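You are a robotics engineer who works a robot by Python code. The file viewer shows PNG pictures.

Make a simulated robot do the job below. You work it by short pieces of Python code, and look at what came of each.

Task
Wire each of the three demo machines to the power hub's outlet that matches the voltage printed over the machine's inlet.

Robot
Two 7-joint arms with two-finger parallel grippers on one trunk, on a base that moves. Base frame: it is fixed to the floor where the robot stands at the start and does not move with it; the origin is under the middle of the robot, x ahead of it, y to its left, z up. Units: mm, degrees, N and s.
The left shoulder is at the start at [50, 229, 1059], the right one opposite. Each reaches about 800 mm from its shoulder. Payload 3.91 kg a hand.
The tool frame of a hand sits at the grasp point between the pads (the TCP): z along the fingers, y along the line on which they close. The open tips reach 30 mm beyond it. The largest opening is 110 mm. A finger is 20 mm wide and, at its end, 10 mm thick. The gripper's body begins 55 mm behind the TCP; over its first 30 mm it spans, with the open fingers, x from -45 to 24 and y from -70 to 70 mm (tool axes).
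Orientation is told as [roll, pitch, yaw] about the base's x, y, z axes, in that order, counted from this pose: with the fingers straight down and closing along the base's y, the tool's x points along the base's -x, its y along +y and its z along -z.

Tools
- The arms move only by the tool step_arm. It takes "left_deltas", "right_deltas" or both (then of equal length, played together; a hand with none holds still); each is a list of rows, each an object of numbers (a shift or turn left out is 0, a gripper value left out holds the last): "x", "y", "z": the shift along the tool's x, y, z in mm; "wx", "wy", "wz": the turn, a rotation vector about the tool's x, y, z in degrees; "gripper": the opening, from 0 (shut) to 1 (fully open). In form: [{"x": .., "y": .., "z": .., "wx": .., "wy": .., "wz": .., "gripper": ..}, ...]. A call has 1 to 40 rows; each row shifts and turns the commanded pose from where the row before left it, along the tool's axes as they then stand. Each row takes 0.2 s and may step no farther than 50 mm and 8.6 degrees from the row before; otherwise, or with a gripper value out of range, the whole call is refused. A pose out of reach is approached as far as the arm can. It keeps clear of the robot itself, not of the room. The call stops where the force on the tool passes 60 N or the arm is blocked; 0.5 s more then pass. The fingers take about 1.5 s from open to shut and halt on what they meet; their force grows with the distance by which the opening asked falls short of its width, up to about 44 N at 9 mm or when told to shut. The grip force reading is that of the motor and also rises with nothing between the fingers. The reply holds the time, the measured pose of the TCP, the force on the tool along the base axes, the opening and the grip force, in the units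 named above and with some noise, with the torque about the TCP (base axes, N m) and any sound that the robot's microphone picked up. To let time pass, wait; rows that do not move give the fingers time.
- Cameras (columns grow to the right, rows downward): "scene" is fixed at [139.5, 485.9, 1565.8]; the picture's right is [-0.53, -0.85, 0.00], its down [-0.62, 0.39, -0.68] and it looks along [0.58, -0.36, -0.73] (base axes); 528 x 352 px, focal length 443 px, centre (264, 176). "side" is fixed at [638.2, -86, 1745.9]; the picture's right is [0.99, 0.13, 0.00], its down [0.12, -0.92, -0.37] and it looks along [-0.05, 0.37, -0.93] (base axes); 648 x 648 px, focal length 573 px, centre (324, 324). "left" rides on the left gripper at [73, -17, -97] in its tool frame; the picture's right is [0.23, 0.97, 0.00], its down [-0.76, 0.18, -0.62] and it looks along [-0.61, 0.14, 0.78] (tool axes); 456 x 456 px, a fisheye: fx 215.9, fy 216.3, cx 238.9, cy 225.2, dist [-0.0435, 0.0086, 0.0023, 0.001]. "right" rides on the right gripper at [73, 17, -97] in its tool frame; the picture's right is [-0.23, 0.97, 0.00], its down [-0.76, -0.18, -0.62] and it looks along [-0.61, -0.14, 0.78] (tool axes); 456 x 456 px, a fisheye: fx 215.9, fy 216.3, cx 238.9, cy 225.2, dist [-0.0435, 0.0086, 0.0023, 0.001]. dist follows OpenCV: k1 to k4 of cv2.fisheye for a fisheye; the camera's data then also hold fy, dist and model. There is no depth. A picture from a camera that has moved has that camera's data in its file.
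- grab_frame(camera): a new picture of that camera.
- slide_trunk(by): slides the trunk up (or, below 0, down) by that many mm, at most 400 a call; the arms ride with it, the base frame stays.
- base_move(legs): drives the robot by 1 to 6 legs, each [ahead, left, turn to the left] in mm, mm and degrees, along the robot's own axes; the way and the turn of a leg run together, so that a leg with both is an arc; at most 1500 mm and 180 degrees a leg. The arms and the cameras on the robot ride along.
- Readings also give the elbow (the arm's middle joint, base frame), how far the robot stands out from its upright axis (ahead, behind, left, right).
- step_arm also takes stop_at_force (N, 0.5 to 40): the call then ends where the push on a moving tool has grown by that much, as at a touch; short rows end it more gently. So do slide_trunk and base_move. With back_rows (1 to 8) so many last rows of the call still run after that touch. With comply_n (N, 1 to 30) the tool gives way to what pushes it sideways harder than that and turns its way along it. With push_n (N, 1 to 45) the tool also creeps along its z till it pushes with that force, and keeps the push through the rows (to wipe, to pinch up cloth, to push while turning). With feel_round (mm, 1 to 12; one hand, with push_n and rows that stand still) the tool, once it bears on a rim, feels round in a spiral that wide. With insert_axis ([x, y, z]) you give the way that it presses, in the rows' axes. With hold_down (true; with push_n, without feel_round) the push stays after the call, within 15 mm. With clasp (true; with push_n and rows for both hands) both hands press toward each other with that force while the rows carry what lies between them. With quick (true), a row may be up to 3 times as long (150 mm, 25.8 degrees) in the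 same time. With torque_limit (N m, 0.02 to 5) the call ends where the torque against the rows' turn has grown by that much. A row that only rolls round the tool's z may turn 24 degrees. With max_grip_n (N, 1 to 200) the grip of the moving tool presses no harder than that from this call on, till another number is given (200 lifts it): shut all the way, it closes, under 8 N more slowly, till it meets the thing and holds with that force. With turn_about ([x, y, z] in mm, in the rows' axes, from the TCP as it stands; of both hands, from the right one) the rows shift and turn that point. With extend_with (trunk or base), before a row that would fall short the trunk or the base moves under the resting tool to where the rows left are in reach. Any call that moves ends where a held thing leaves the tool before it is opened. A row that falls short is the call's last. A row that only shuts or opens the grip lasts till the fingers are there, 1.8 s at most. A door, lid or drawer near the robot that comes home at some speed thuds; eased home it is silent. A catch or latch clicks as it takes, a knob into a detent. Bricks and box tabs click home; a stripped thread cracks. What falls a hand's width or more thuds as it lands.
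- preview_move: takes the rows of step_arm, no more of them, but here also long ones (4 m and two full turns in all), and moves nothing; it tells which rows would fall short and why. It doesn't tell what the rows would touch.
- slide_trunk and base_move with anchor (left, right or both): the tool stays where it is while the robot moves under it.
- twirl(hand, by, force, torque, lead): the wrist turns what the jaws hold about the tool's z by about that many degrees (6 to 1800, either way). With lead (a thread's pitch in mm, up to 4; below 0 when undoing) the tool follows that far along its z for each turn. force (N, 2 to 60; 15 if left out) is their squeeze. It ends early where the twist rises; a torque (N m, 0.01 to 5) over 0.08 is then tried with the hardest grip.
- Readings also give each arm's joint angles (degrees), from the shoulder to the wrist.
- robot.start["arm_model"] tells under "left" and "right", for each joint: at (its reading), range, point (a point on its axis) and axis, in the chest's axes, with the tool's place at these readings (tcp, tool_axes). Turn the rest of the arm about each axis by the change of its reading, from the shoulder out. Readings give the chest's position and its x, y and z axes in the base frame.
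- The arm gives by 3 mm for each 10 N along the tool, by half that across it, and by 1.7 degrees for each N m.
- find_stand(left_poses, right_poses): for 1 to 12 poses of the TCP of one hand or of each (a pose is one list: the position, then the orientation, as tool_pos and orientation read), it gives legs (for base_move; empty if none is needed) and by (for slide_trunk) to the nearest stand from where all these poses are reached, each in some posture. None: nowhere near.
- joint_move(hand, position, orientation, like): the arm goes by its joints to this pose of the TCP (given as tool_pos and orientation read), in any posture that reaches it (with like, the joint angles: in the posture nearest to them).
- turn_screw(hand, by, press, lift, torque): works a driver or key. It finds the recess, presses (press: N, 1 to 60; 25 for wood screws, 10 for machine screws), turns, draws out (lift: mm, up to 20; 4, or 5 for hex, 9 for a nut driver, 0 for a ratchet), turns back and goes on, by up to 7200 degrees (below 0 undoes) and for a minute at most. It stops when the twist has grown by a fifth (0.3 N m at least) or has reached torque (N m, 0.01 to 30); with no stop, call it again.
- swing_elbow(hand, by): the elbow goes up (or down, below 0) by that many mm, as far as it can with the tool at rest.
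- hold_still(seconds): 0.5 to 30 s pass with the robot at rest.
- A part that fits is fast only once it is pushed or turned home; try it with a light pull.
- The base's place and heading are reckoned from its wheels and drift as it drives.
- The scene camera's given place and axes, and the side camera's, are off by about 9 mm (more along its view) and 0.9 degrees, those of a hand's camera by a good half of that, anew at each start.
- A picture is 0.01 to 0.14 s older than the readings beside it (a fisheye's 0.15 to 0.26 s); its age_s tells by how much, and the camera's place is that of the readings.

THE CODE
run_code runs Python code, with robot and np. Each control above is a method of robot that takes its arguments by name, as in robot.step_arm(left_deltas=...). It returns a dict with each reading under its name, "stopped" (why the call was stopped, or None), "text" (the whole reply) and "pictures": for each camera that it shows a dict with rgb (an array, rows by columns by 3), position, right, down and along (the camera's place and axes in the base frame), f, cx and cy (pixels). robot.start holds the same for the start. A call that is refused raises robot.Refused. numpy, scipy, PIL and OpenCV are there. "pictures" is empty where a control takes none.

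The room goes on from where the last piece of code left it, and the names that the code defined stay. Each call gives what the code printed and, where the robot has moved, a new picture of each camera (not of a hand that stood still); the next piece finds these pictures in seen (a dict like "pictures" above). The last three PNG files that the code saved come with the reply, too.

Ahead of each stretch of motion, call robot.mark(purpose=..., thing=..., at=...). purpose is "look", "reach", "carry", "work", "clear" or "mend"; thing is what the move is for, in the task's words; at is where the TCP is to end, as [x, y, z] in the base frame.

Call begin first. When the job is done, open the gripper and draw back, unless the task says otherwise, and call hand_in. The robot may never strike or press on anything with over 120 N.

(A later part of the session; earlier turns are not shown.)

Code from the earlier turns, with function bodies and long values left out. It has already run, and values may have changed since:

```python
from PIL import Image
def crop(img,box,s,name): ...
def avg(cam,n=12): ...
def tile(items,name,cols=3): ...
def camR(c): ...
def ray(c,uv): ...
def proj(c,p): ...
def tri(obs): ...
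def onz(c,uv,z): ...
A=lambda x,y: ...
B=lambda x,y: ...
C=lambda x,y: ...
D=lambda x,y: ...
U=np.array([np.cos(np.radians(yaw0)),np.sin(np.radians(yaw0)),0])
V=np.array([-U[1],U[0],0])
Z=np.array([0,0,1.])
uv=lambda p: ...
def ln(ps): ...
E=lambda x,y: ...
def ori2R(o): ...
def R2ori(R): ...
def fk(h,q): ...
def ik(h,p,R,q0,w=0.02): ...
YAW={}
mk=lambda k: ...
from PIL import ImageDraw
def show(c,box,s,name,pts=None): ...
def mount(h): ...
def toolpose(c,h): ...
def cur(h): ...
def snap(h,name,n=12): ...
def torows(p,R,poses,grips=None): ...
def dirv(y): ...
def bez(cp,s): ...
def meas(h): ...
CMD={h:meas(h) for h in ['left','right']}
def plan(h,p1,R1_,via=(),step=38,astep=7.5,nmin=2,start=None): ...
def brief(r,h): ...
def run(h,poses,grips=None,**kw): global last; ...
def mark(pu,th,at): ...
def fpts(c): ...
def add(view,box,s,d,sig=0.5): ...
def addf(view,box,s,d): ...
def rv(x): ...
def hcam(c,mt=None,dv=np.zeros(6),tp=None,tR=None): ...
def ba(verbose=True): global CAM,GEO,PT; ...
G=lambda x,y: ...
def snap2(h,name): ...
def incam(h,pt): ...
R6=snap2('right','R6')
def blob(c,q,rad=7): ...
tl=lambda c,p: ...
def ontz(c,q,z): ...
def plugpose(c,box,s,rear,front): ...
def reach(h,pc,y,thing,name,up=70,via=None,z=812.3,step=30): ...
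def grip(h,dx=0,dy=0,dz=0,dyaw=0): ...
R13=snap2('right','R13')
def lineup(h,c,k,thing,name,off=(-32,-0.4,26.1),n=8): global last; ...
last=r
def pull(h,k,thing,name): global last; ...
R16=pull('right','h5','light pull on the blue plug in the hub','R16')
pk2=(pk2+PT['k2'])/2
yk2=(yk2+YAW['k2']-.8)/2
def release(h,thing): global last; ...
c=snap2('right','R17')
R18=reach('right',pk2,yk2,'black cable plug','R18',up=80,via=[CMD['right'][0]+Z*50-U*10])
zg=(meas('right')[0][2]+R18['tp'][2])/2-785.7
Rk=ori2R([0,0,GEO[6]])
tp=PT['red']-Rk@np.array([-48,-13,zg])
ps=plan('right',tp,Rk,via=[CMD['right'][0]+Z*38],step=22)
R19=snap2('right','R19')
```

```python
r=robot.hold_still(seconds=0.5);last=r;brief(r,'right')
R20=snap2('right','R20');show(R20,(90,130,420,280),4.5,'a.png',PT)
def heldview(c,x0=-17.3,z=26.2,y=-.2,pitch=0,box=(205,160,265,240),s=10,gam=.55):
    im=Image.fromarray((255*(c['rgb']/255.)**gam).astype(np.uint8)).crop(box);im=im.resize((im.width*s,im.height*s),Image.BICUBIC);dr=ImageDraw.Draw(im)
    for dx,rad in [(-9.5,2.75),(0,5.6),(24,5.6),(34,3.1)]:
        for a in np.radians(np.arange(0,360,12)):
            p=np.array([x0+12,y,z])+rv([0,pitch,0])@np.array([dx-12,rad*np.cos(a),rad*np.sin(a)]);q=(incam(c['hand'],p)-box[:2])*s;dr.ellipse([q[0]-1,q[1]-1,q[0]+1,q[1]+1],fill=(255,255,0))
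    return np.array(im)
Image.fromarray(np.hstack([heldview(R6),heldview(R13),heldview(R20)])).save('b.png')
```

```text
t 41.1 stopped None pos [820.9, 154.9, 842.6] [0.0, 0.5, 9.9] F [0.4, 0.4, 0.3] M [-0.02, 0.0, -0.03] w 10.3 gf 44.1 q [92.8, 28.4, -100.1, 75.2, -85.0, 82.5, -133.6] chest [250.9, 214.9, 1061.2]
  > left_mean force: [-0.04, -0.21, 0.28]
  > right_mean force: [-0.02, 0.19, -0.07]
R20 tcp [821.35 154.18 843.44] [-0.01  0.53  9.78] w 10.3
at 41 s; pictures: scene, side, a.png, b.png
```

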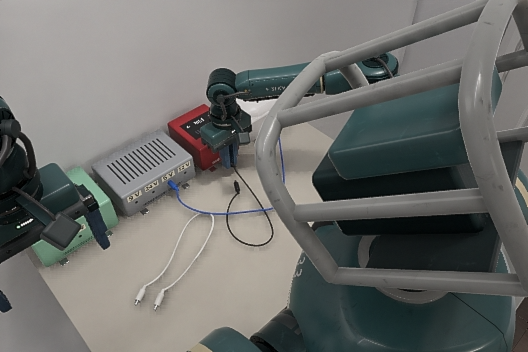

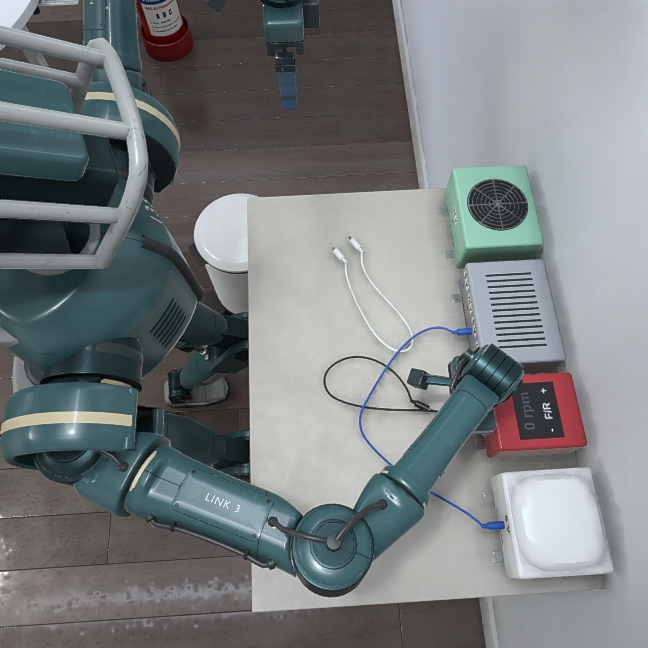

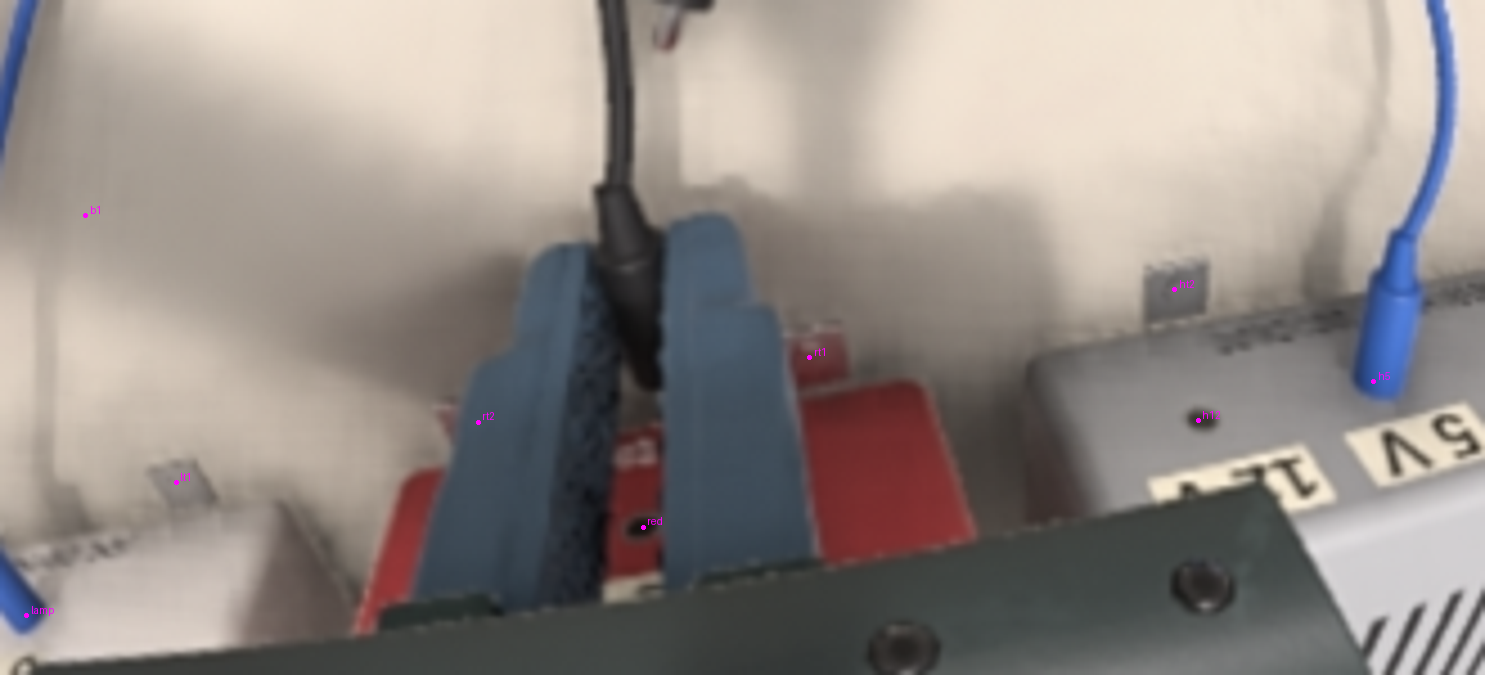

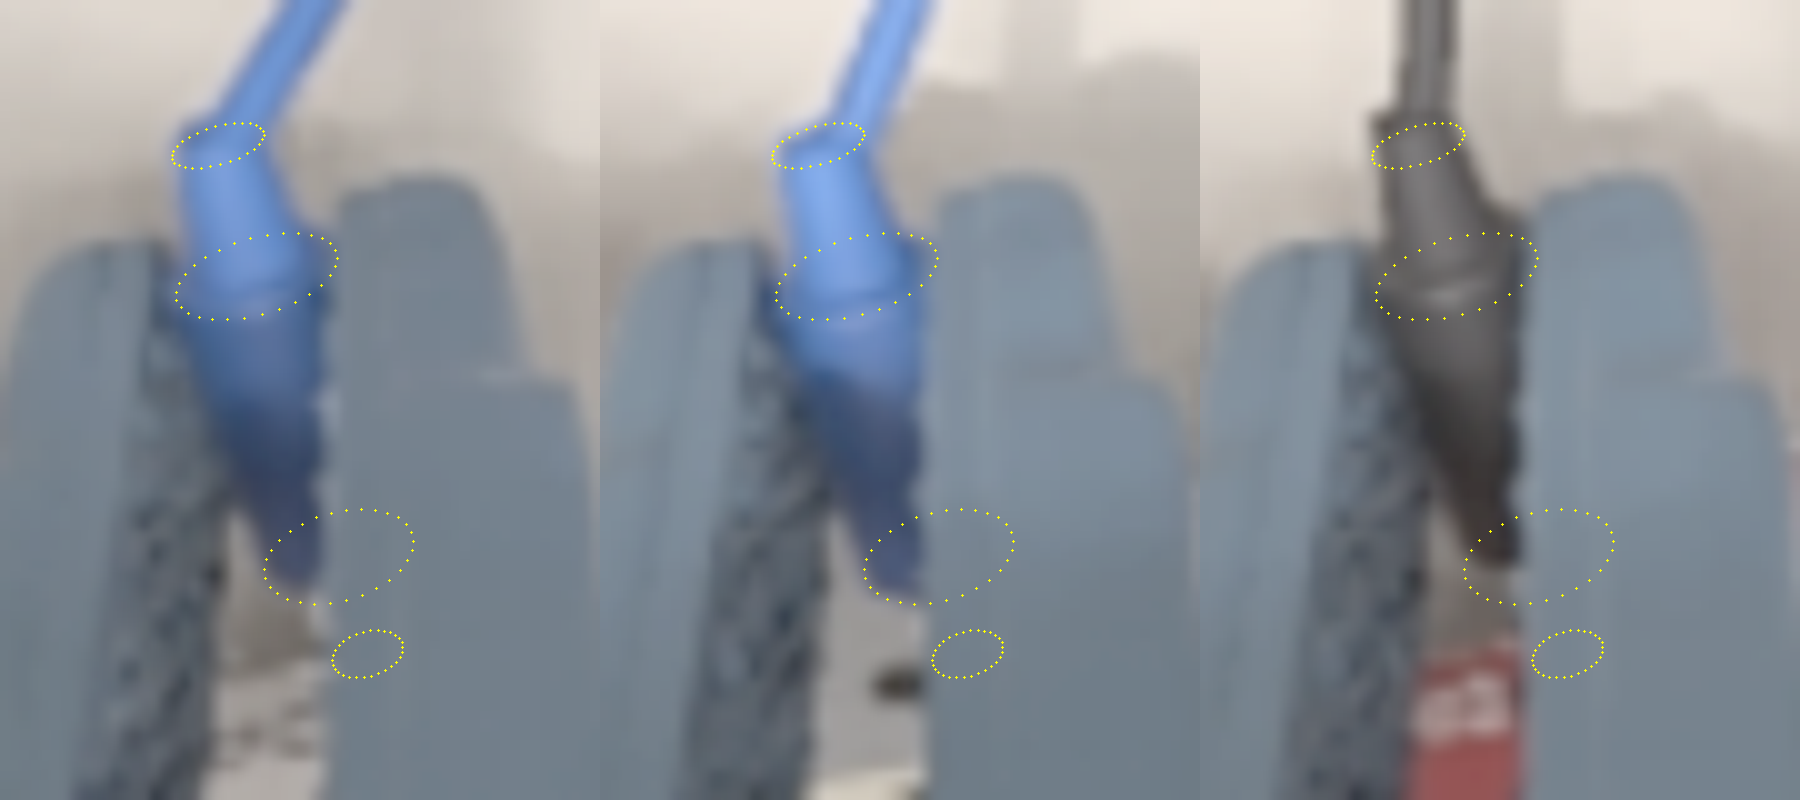

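```python
add('R20',(0,0),1,{'h12':blob(R20,proj(R20,PT['h12'])+[1,0],6)},.2)
add('R20',(90,130),4.5,{'red':(641,527)},.25);add('R20',(90,130),4.5,{'ht2':(1176,290),'lt1':(182,485)},.5)
ba(False);print(tl(CAM['R20'],PT['red']))
R21=lineup('right',CAM['R20'],'red','black cable plug into the nail drill inlet','R21',off=(-31,-.2,26.5))
```

```text
rms 0.565677996792549 mt {'left': array([-0.5 , -0.09, -2.16,  0.32, -0.18, -0.09]), 'right': array([ 0.46,  4.76, -4.38,  0.19, -0.09,  0.26])} 
geo [  9.52  30.2    0.93 780.03  35.41 883.56  10.24] sd [0.18 0.69 0.18 0.89 0.43 0.56 0.14]
{'L1': [0.0, 0.0, 0.1], 'R1': [-0.1, 0.5, -0.1], 'R13': [-0.0, -0.7, 0.2], 'R2': [1.2, 0.1, 0.1], 'R20': [0.1, -0.2, -0.1], 'R4': [-1.5, 0.1, 0.5], 'R6': [0.1, 0.1, -0.2], 'sc': [-9.1, -2.9, -6.0], 'sd': [-7.0, -4.4, -5.2]}
[-47.99 -12.84  26.59]
t 42.2 stopped None pos [838.6, 144.6, 842.4] [0.0, -0.1, 10.3] F [0.3, -1.0, -0.4] M [0.0, -0.02, 0.04] w 10.3 gf 44.1 q [92.3, 28.0, -99.9, 70.9, -85.2, 82.2, -138.0] chest [251.0, 215.0, 1061.2]
  > right joints allow a turn about the tool's z of: [310.0, -30.0]
cmd [840.04 144.73 842.11] cam-based [840.04 144.43 841.96]
t 44.2 stopped stopped in row 8 (right hand): the force on the tool changed by as much as was asked; the commanded pose now lies on the row's line, as far along as the tool got pos [849.6, 147.1, 842.2] [0.0, -0.4, 10.2] F [2.4, 0.0, -0.1] M [0.01, -0.03, 0.0] w 10.3 gf 43.9 q [92.0, 26.3, -99.6, 67.0, -85.1, 82.4, -140.0] chest [251.1, 215.0, 1061.1]
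  > right joints allow a turn about the tool's z of: [310.0, -30.0]
  > stopped in row 8 (right hand): the force on the tool changed by as much as was asked; the commanded pose now lies on the row's line, as far along as the tool got
R21 tcp [850.75 146.67 841.27] [ 0.04 -0.3  10.21] w 10.3
red in tool [-20.49  -0.52  26.25]
at 44 s; pictures: scene, right, side, a.png
```

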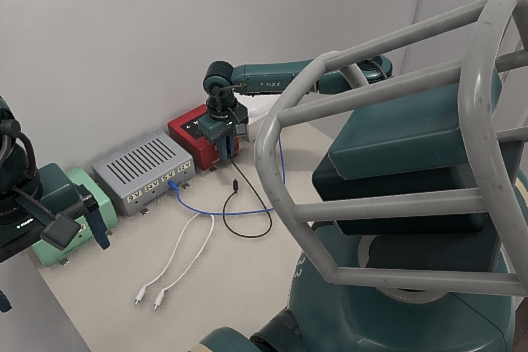

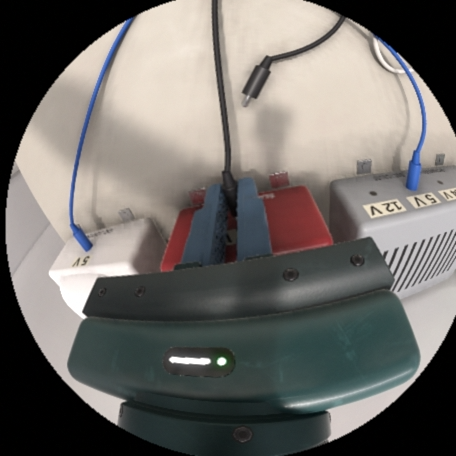

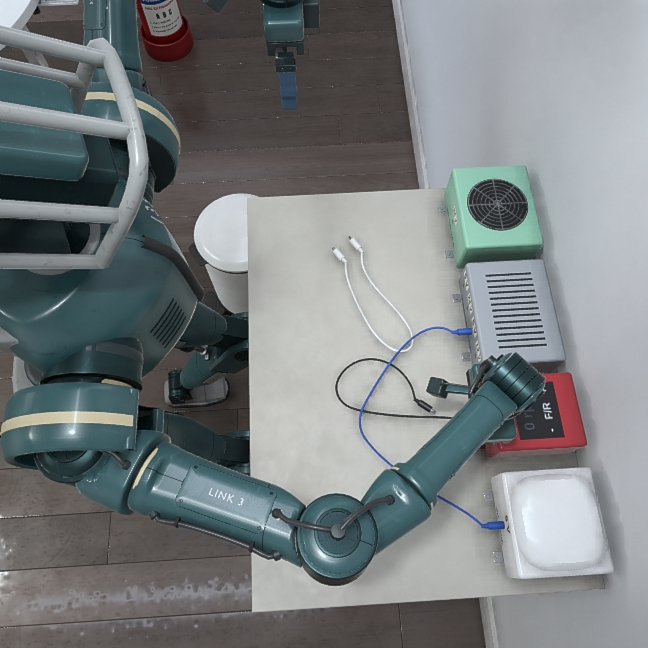

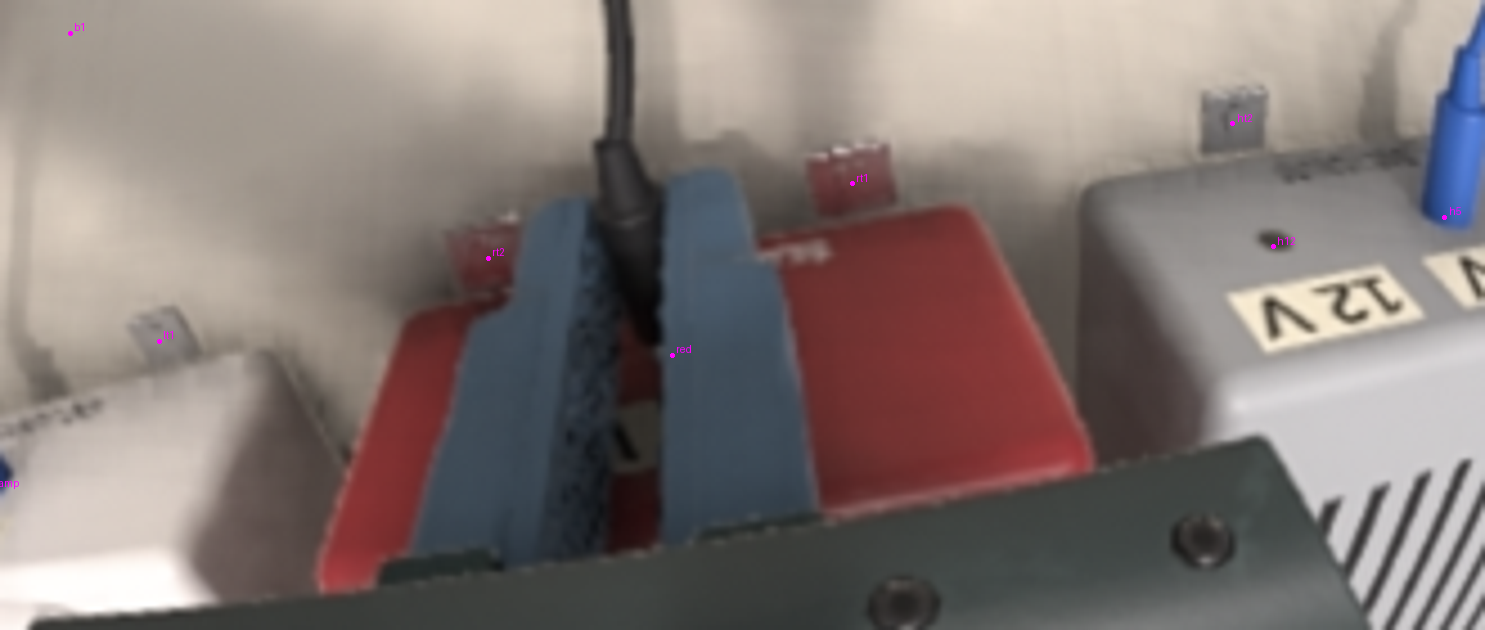

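```python
def press(h,k,rows,name):
    global last
    r=robot.step_arm(**{h+'_deltas':rows},stop_at_force=18);last=r;brief(r,h);CMD[h]=meas(h)
    c=snap2(h,name);print(k,'in tool',tl(c,PT[k]));show(c,(90,140,420,280),4.5,'a.png',PT);return c,'snap' in r['text']
c,ok=press('right','red',[{'x':-1.1}]*9,'R22')
if ok: R23=pull('right','red','light pull on the black plug in the nail drill','R23');show(R23,(200,30,300,125),9,'b.png')
```

```text
t 46.3 stopped None pos [854.8, 147.4, 842.3] [0.0, 0.4, 10.4] F [-8.7, -1.2, 1.4] M [0.02, 0.17, 0.0] w 10.3 gf 44.1 q [91.6, 24.6, -99.4, 63.3, -84.5, 83.3, -142.1] chest [250.9, 215.2, 1060.9]
  > right joints allow a turn about the tool's z of: [310.0, -30.0]
  > heard: snap
R22 tcp [857.87 147.81 842.19] [ 0.02  0.47 10.37] w 10.3
red in tool [-14.66  -0.18  26.53]
t 47.1 stopped None pos [854.5, 147.3, 842.1] [0.1, -0.4, 10.4] F [-1.2, 0.7, 1.6] M [0.01, 0.03, 0.01] w 10.3 gf 43.9 q [91.7, 25.2, -99.4, 64.6, -84.9, 82.6, -141.3] chest [251.4, 215.1, 1063.1]
  > left_mean force: [0.43, 0.23, 0.33]
  > right_mean force: [-1.08, -0.53, 1.3]
  > right joints allow a turn about the tool's z of: [310.0, -30.0]
R23 tcp [857.38 146.86 841.74] [ 0.06 -0.2  10.27] w 10.3
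red in tool [-14.8    0.25  26.39] F tool [ 1.06  0.9  -1.6 ]
at 47 s; pictures: scene, right, side, a.png, b.png
```

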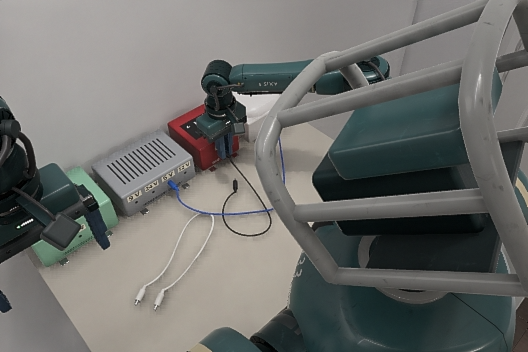

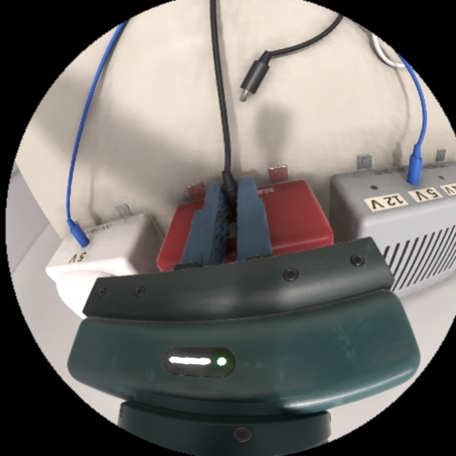

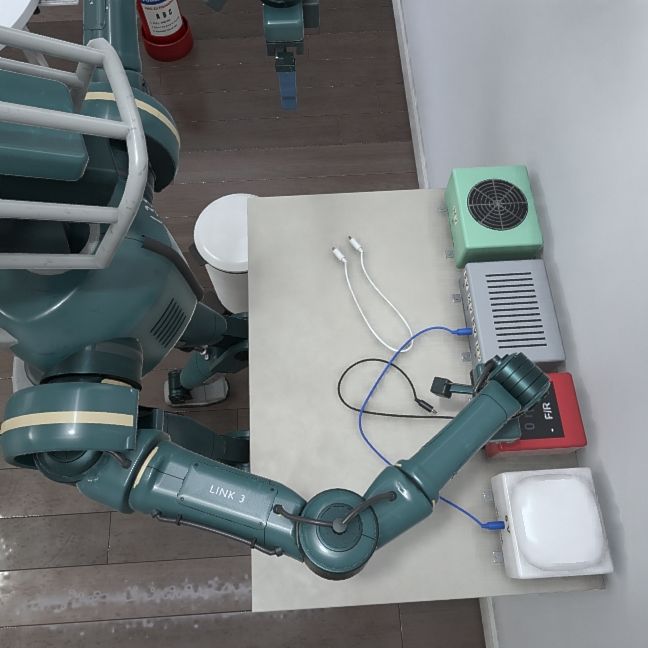

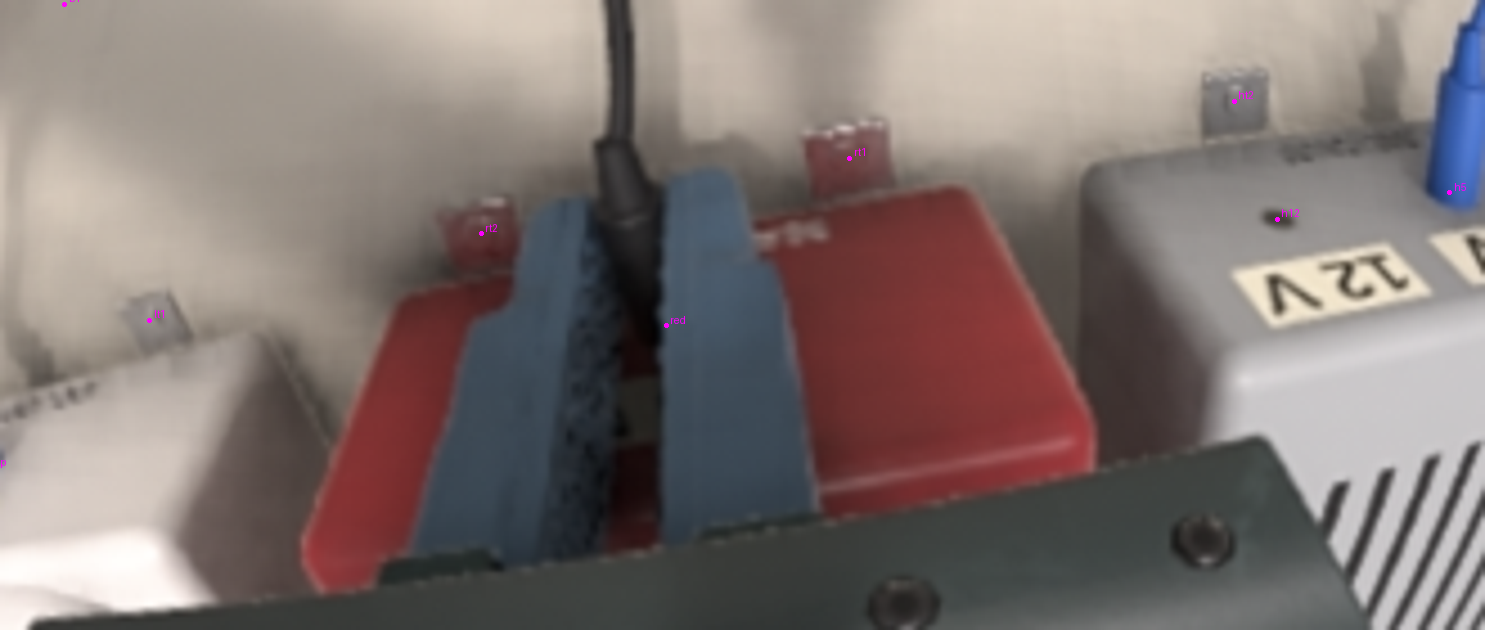

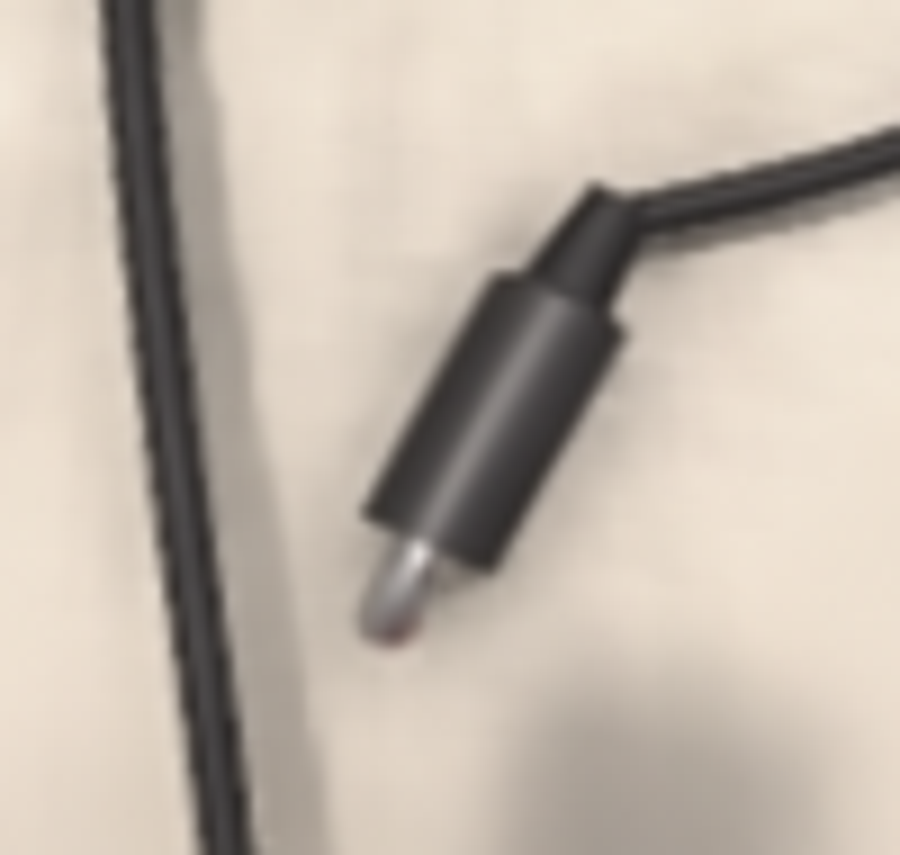

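```python
def more(h,k,d,name):
    global last
    r=robot.step_arm(**{h+'_deltas':[{'x':d},{'x':0},{'x':0}]});last=r;brief(r,h);CMD[h]=meas(h)
    c=snap2(h,name);print(k,'in tool',tl(c,PT[k]));return c
R24=more('right','red',1.4,'R24')
pk1,yk1=plugpose(R23,(200,30),9,[(497,270),(629,333)],[(361,514),(491,576)])
Rg=ori2R([0,0,yk1]);g=pk1-dirv(yk1)*4
for q in [(140,200),(160,400),(190,600),(220,820)]:
    print([ (Rg.T@(onz(R23,(200+q[0]/9,30+q[1]/9),z)-g))[:2].round(1) for z in (783,800)])
show(R24,(200,30,300,125),9,'b.png',{'k1':pk1})
```

```text
t 47.8 stopped None pos [854.4, 147.3, 842.0] [0.1, -0.5, 10.3] F [3.3, 1.1, 0.1] M [0.04, -0.11, 0.02] w 10.3 gf 44.3 q [91.8, 25.4, -99.5, 65.1, -85.1, 82.4, -141.1] chest [251.8, 215.1, 1063.0]
  > left_mean force: [0.6, -0.19, 0.12]
  > right_mean force: [3.32, 1.08, -0.31]
  > right joints allow a turn about the tool's z of: [310.0, -30.0]
R24 tcp [857.14 147.99 840.72] [ 0.09 -0.43 10.29] w 10.3
red in tool [-14.79  -0.33  25.87]
plug [776.83 166.16 785.63] yaw -28.75477695433815 len 23.563056796616053 dia 11.208752487219817 11.273768498214208
[array([  2.1, -32.9]), array([  0.7, -30.3])]
[array([-13.3, -24. ]), array([-13.1, -22.4])]
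[array([-28.1, -14.6]), array([-26.3, -14. ])]
[array([-44.5,  -4.5]), array([-41. ,  -4.9])]
at 48 s; pictures: scene, side, b.png
```

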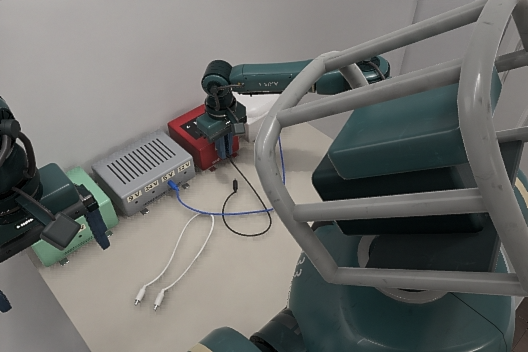

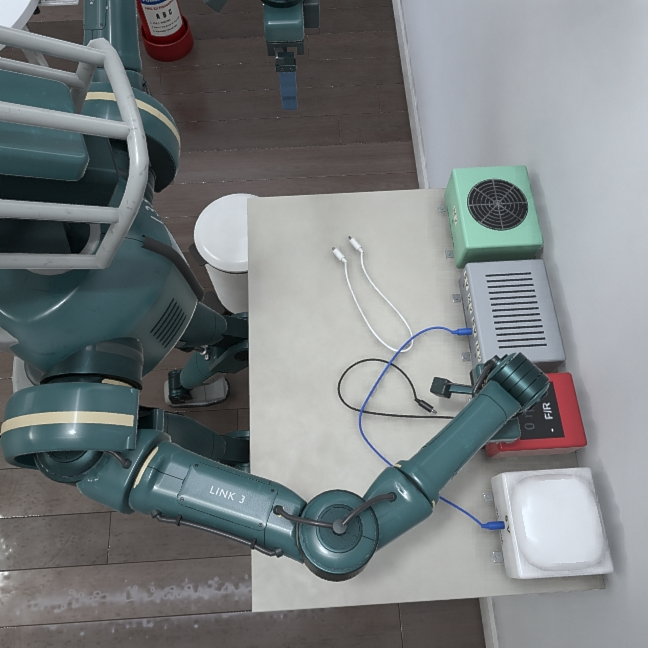

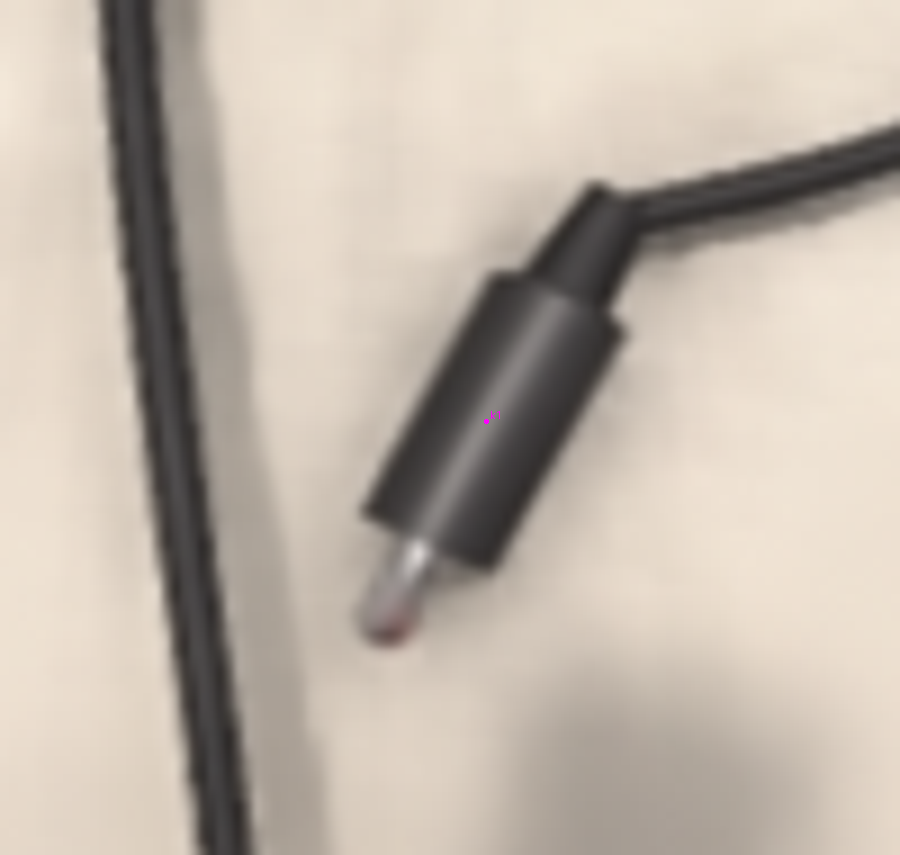

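```python
def release(h,thing,w=32):
    global last
    mark('clear',thing,CMD[h][0])
    f=ori2R([0,0,GEO[6]]).T@np.array(last[h+'_wrist_force'])
    r=robot.step_arm(**{h+'_deltas':[{'x':float(np.clip(f[0]/3.5,-1.5,0)),'gripper':w/110},{'gripper':w/110}]});last=r;brief(r,h);CMD[h]=meas(h)
release('right','black cable plug in the nail drill',21)
R25=reach('right',pk1+Rg[:,1]*1.0,yk1,'other plug of the black cable','R25',up=62,via=[CMD['right'][0]+Z*32-U*8],z=811.9,step=24)
```

```text
t 48.6 stopped None pos [856.0, 147.5, 842.1] [0.1, -0.2, 10.3] F [-0.5, -0.3, 0.6] M [0.0, 0.01, -0.01] w 21.3 gf 0.0 q [91.7, 25.3, -99.4, 64.8, -84.9, 82.7, -141.2] chest [251.5, 215.0, 1063.1]
  > right joints allow a turn about the tool's z of: [310.0, -30.0]
t 50.7 stopped None pos [773.4, 168.7, 812.1] [0.1, 0.0, -28.5] F [-0.7, 0.6, 0.6] M [-0.03, 0.01, 0.03] w 21.3 gf 0.1 q [90.6, 30.6, -101.8, 87.4, -89.0, 78.5, -84.8] chest [251.5, 215.0, 1063.1]
  > right joints allow a turn about the tool's z of: [270.0, -80.0]
cmd [773.81 168.96 811.9 ] cam-based [772.96 169.44 810.4 ]
R25 tcp [772.96 169.44 810.4 ] [ -0.    -0.   -28.48] w 21.3
at 51 s; pictures: scene, right, side, a.png
```

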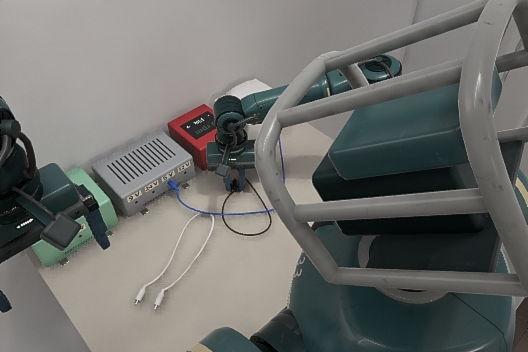

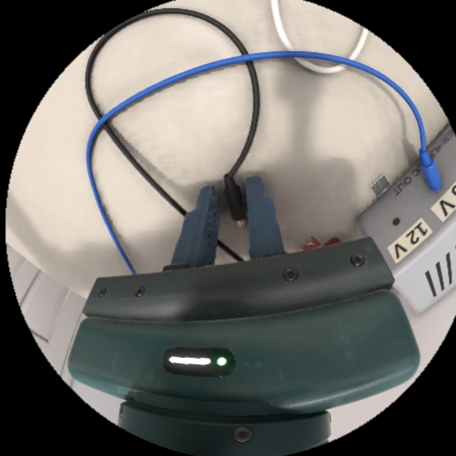

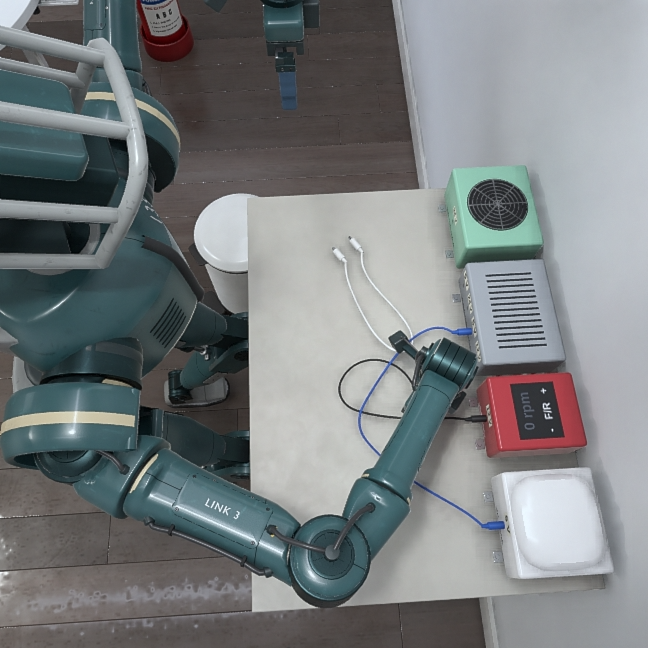

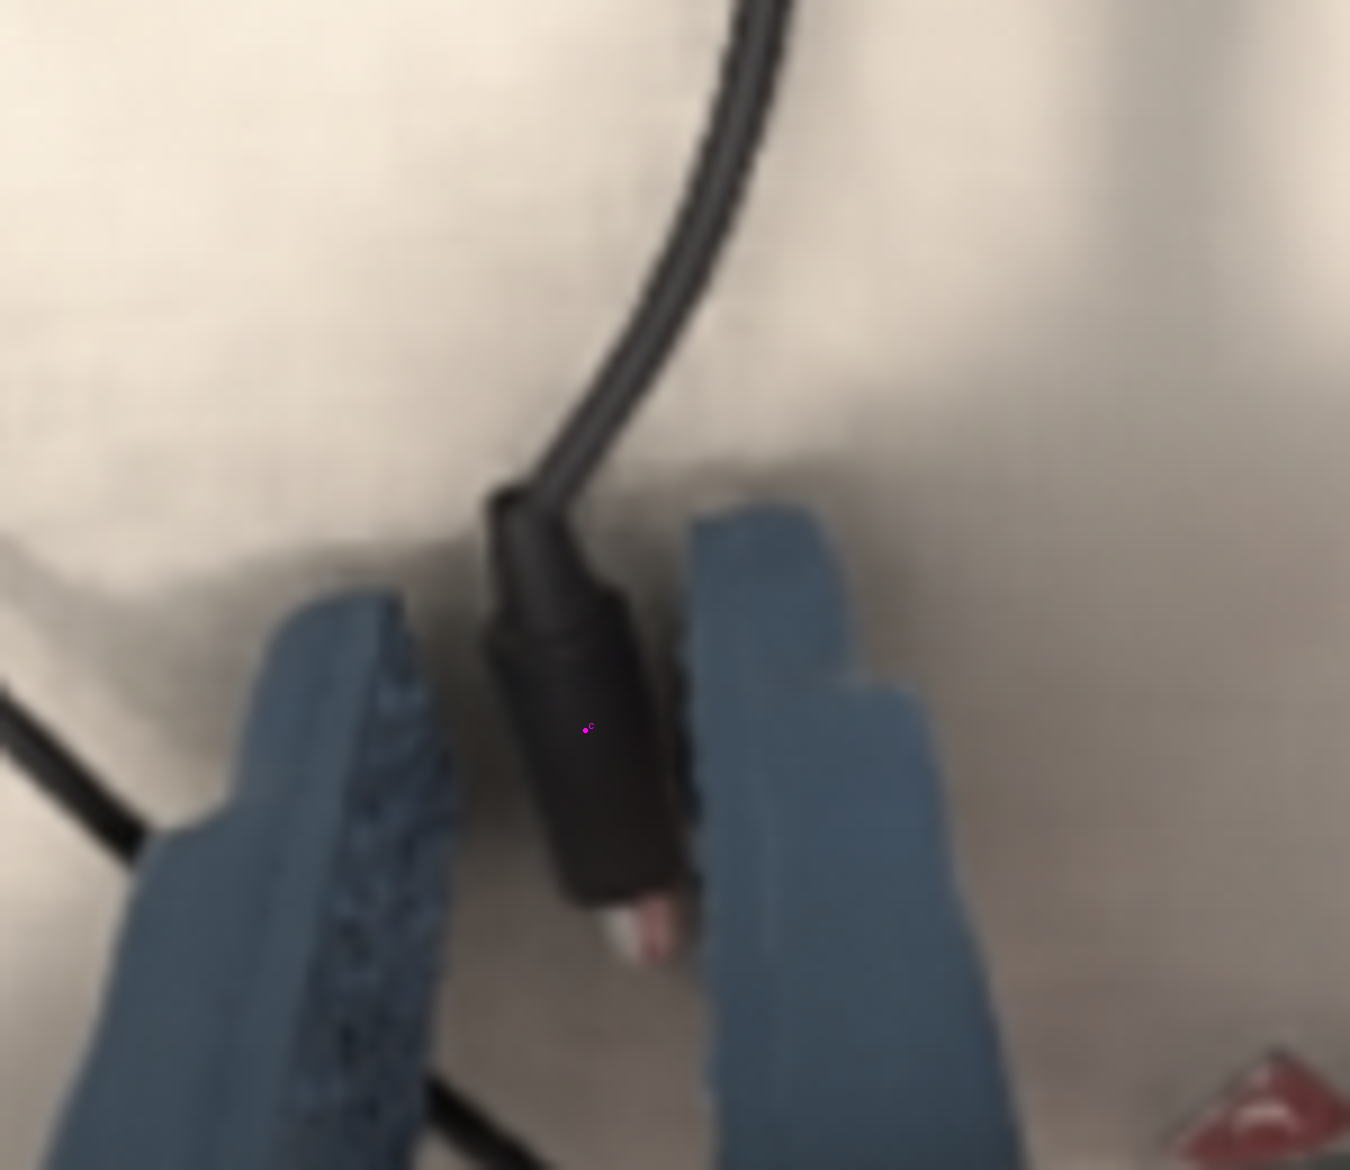

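```python
def grip(h,dx=0,dy=0,dz=0,dyaw=0,w=16):
    p,R=CMD[h];p1=p+R@np.array([dx,dy,dz]);R1_=rv([0,0,dyaw])@R
    return run(h,[(p1,R1_),(p1,R1_)],[w/110,0])
grip('right',dx=-1.3,dy=.3,w=17);zg=(meas('right')[0][2]+R25['tp'][2])/2-785.6;print('zg',zg)
Rk=ori2R([0,0,GEO[6]]);tp=PT['h12']-Rk@np.array([-48,27,zg+2])
mark('carry','black cable plug to the hub 12 V outlet',PT['h12']-Rk@np.array([-16,0,zg]))
ps=plan('right',tp,Rk,via=[CMD['right'][0]+Z*40+V*10],step=22)
r=run('right',ps+[ps[-1]]*3)
R26=snap2('right','R26');show(R26,(90,130,420,280),4.5,'a.png',PT);Image.fromarray(np.hstack([heldview(R13),heldview(R20),heldview(R26)])).save('b.png')
```

```text
t 51.4 stopped None pos [775.1, 167.7, 811.5] [0.1, 0.0, -28.5] F [0.8, -0.3, 0.7] M [0.0, 0.02, 0.0] w 10.4 gf 44.1 q [90.6, 30.6, -101.8, 87.0, -89.0, 78.5, -85.3] chest [251.5, 215.0, 1063.1]
  > right joints allow a turn about the tool's z of: [260.0, -80.0]
cmd [775.09 168.6  811.9 ] cam-based [774.81 167.71 810.75]
zg 25.69734216359427
t 53.5 stopped None pos [808.9, 222.7, 844.1] [0.0, 0.2, 10.0] F [0.4, -0.2, -0.5] M [-0.01, -0.01, -0.01] w 10.4 gf 44.1 q [91.5, 18.8, -98.1, 70.6, -85.9, 83.4, -128.5] chest [251.5, 215.1, 1063.1]
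  > left_mean force: [-0.05, -0.49, -0.06]
  > right_mean force: [-0.01, 0.23, -0.2]
  > right joints allow a turn about the tool's z of: [300.0, -40.0]
cmd [809.02 222.12 843.13] cam-based [809.43 222.17 842.52]
R26 tcp [809.43 222.17 842.52] [-0.1   0.32  9.99] w 10.4
at 54 s; pictures: scene, right, side, a.png, b.png
```

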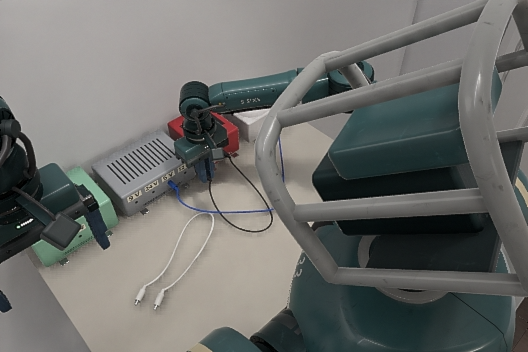

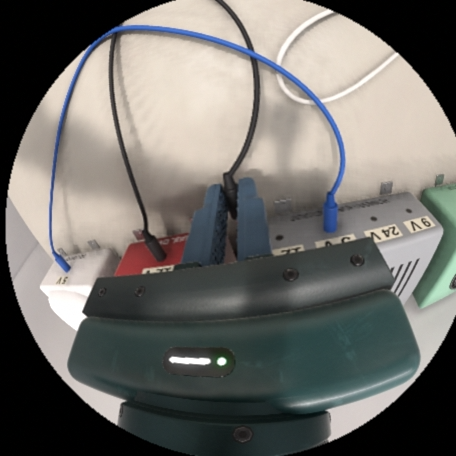

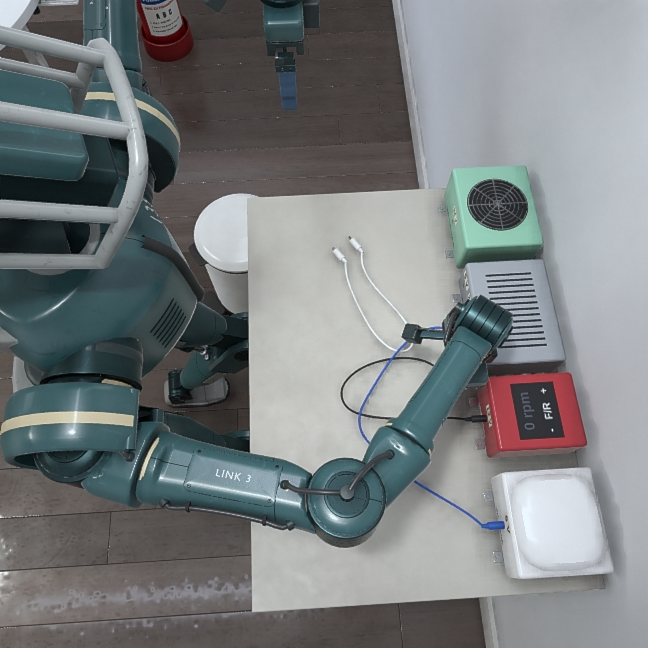

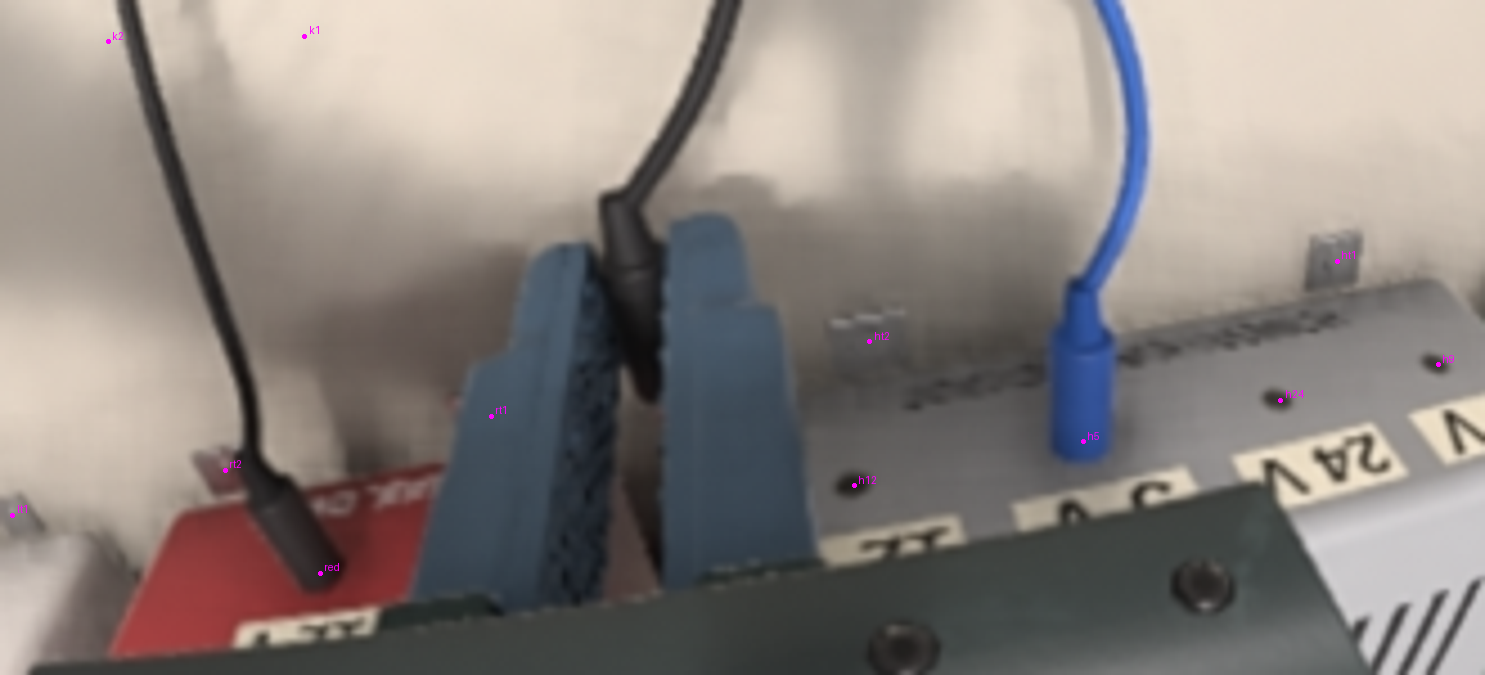

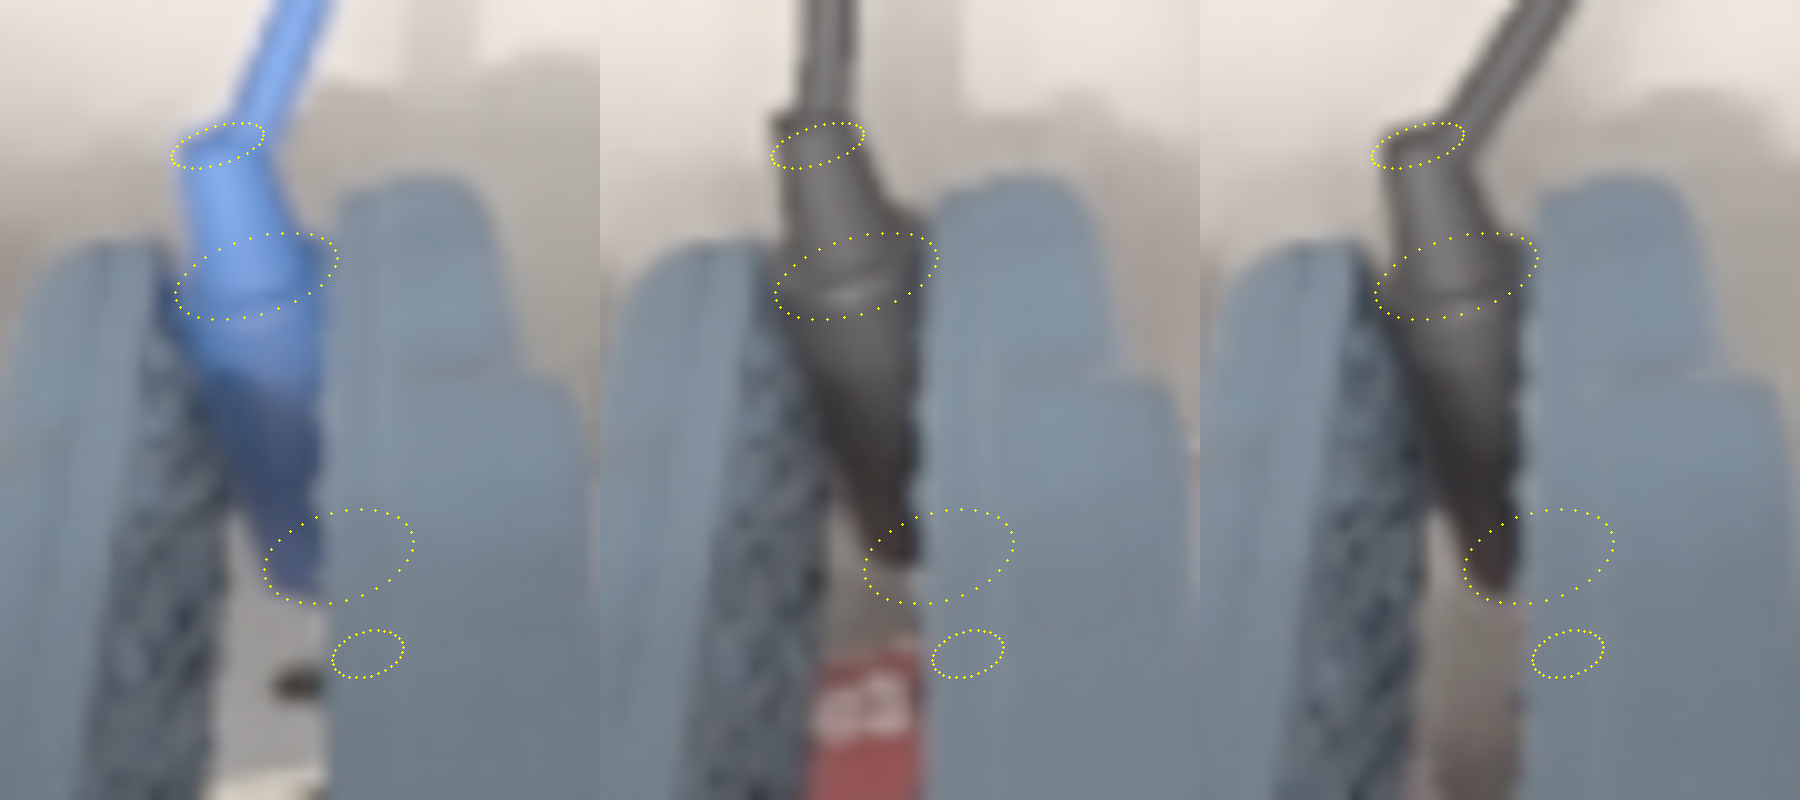

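```python
add('R26',(0,0),1,{k:blob(R26,proj(R26,PT[k]),6) for k in ['h12','h24','h9']},.2)
add('R26',(90,130),4.5,{'ht1':(1334,260)},.5)
ba(False);print(tl(CAM['R26'],PT['h12']))
R27=lineup('right',CAM['R26'],'h12','black cable plug into the hub 12 V outlet','R27',off=(-31.5,0,25.8))
```

```text
rms 0.5677951405846842 mt {'left': array([-0.76, -0.05, -1.52,  0.34, -0.21, -0.06]), 'right': array([ 0.38,  4.8 , -4.26,  0.2 , -0.09,  0.28])} 
geo [  9.5   30.21   0.91 779.94  35.23 883.75  10.23] sd [0.18 0.69 0.18 0.89 0.42 0.54 0.13]
{'L1': [0.0, 0.0, 0.1], 'R1': [-0.1, 0.5, -0.1], 'R13': [0.1, -0.8, 0.1], 'R2': [1.3, 0.1, 0.1], 'R20': [0.1, -0.3, -0.1], 'R26': [-0.1, 0.3, 0.3], 'R4': [-1.5, 0.1, 0.4], 'R6': [0.1, 0.0, -0.3], 'sc': [-4.1, -1.2, -2.9], 'sd': [-2.6, -1.6, -3.4]}
[-48.13  26.55  28.24]
t 54.9 stopped None pos [820.0, 250.9, 840.2] [0.0, -0.4, 10.4] F [-0.3, -0.1, 0.3] M [0.0, -0.03, 0.0] w 10.4 gf 44.7 q [90.7, 12.6, -97.8, 62.5, -86.1, 83.2, -130.8] chest [251.5, 215.1, 1063.1]
  > right joints allow a turn about the tool's z of: [300.0, -40.0]
cmd [820.66 251.55 840.99] cam-based [820.04 251.07 840.86]
t 56.8 stopped stopped in row 7 (right hand): the force on the tool changed by as much as was asked; the commanded pose now lies on the row's line, as far along as the tool got pos [829.9, 254.2, 840.0] [0.0, -0.3, 10.4] F [1.8, 0.7, -0.4] M [0.03, -0.05, 0.02] w 10.4 gf 43.4 q [90.4, 11.0, -97.6, 58.5, -85.9, 83.6, -133.1] chest [251.8, 215.2, 1063.0]
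  > right joints allow a turn about the tool's z of: [310.0, -30.0]
  > stopped in row 7 (right hand): the force on the tool changed by as much as was asked; the commanded pose now lies on the row's line, as far along as the tool got
R27 tcp [830.28 252.25 839.05] [ 0.18 -0.16 10.43] w 10.4
h12 in tool [-21.82  -0.08  24.43]
at 57 s; pictures: scene, right, side, a.png
```

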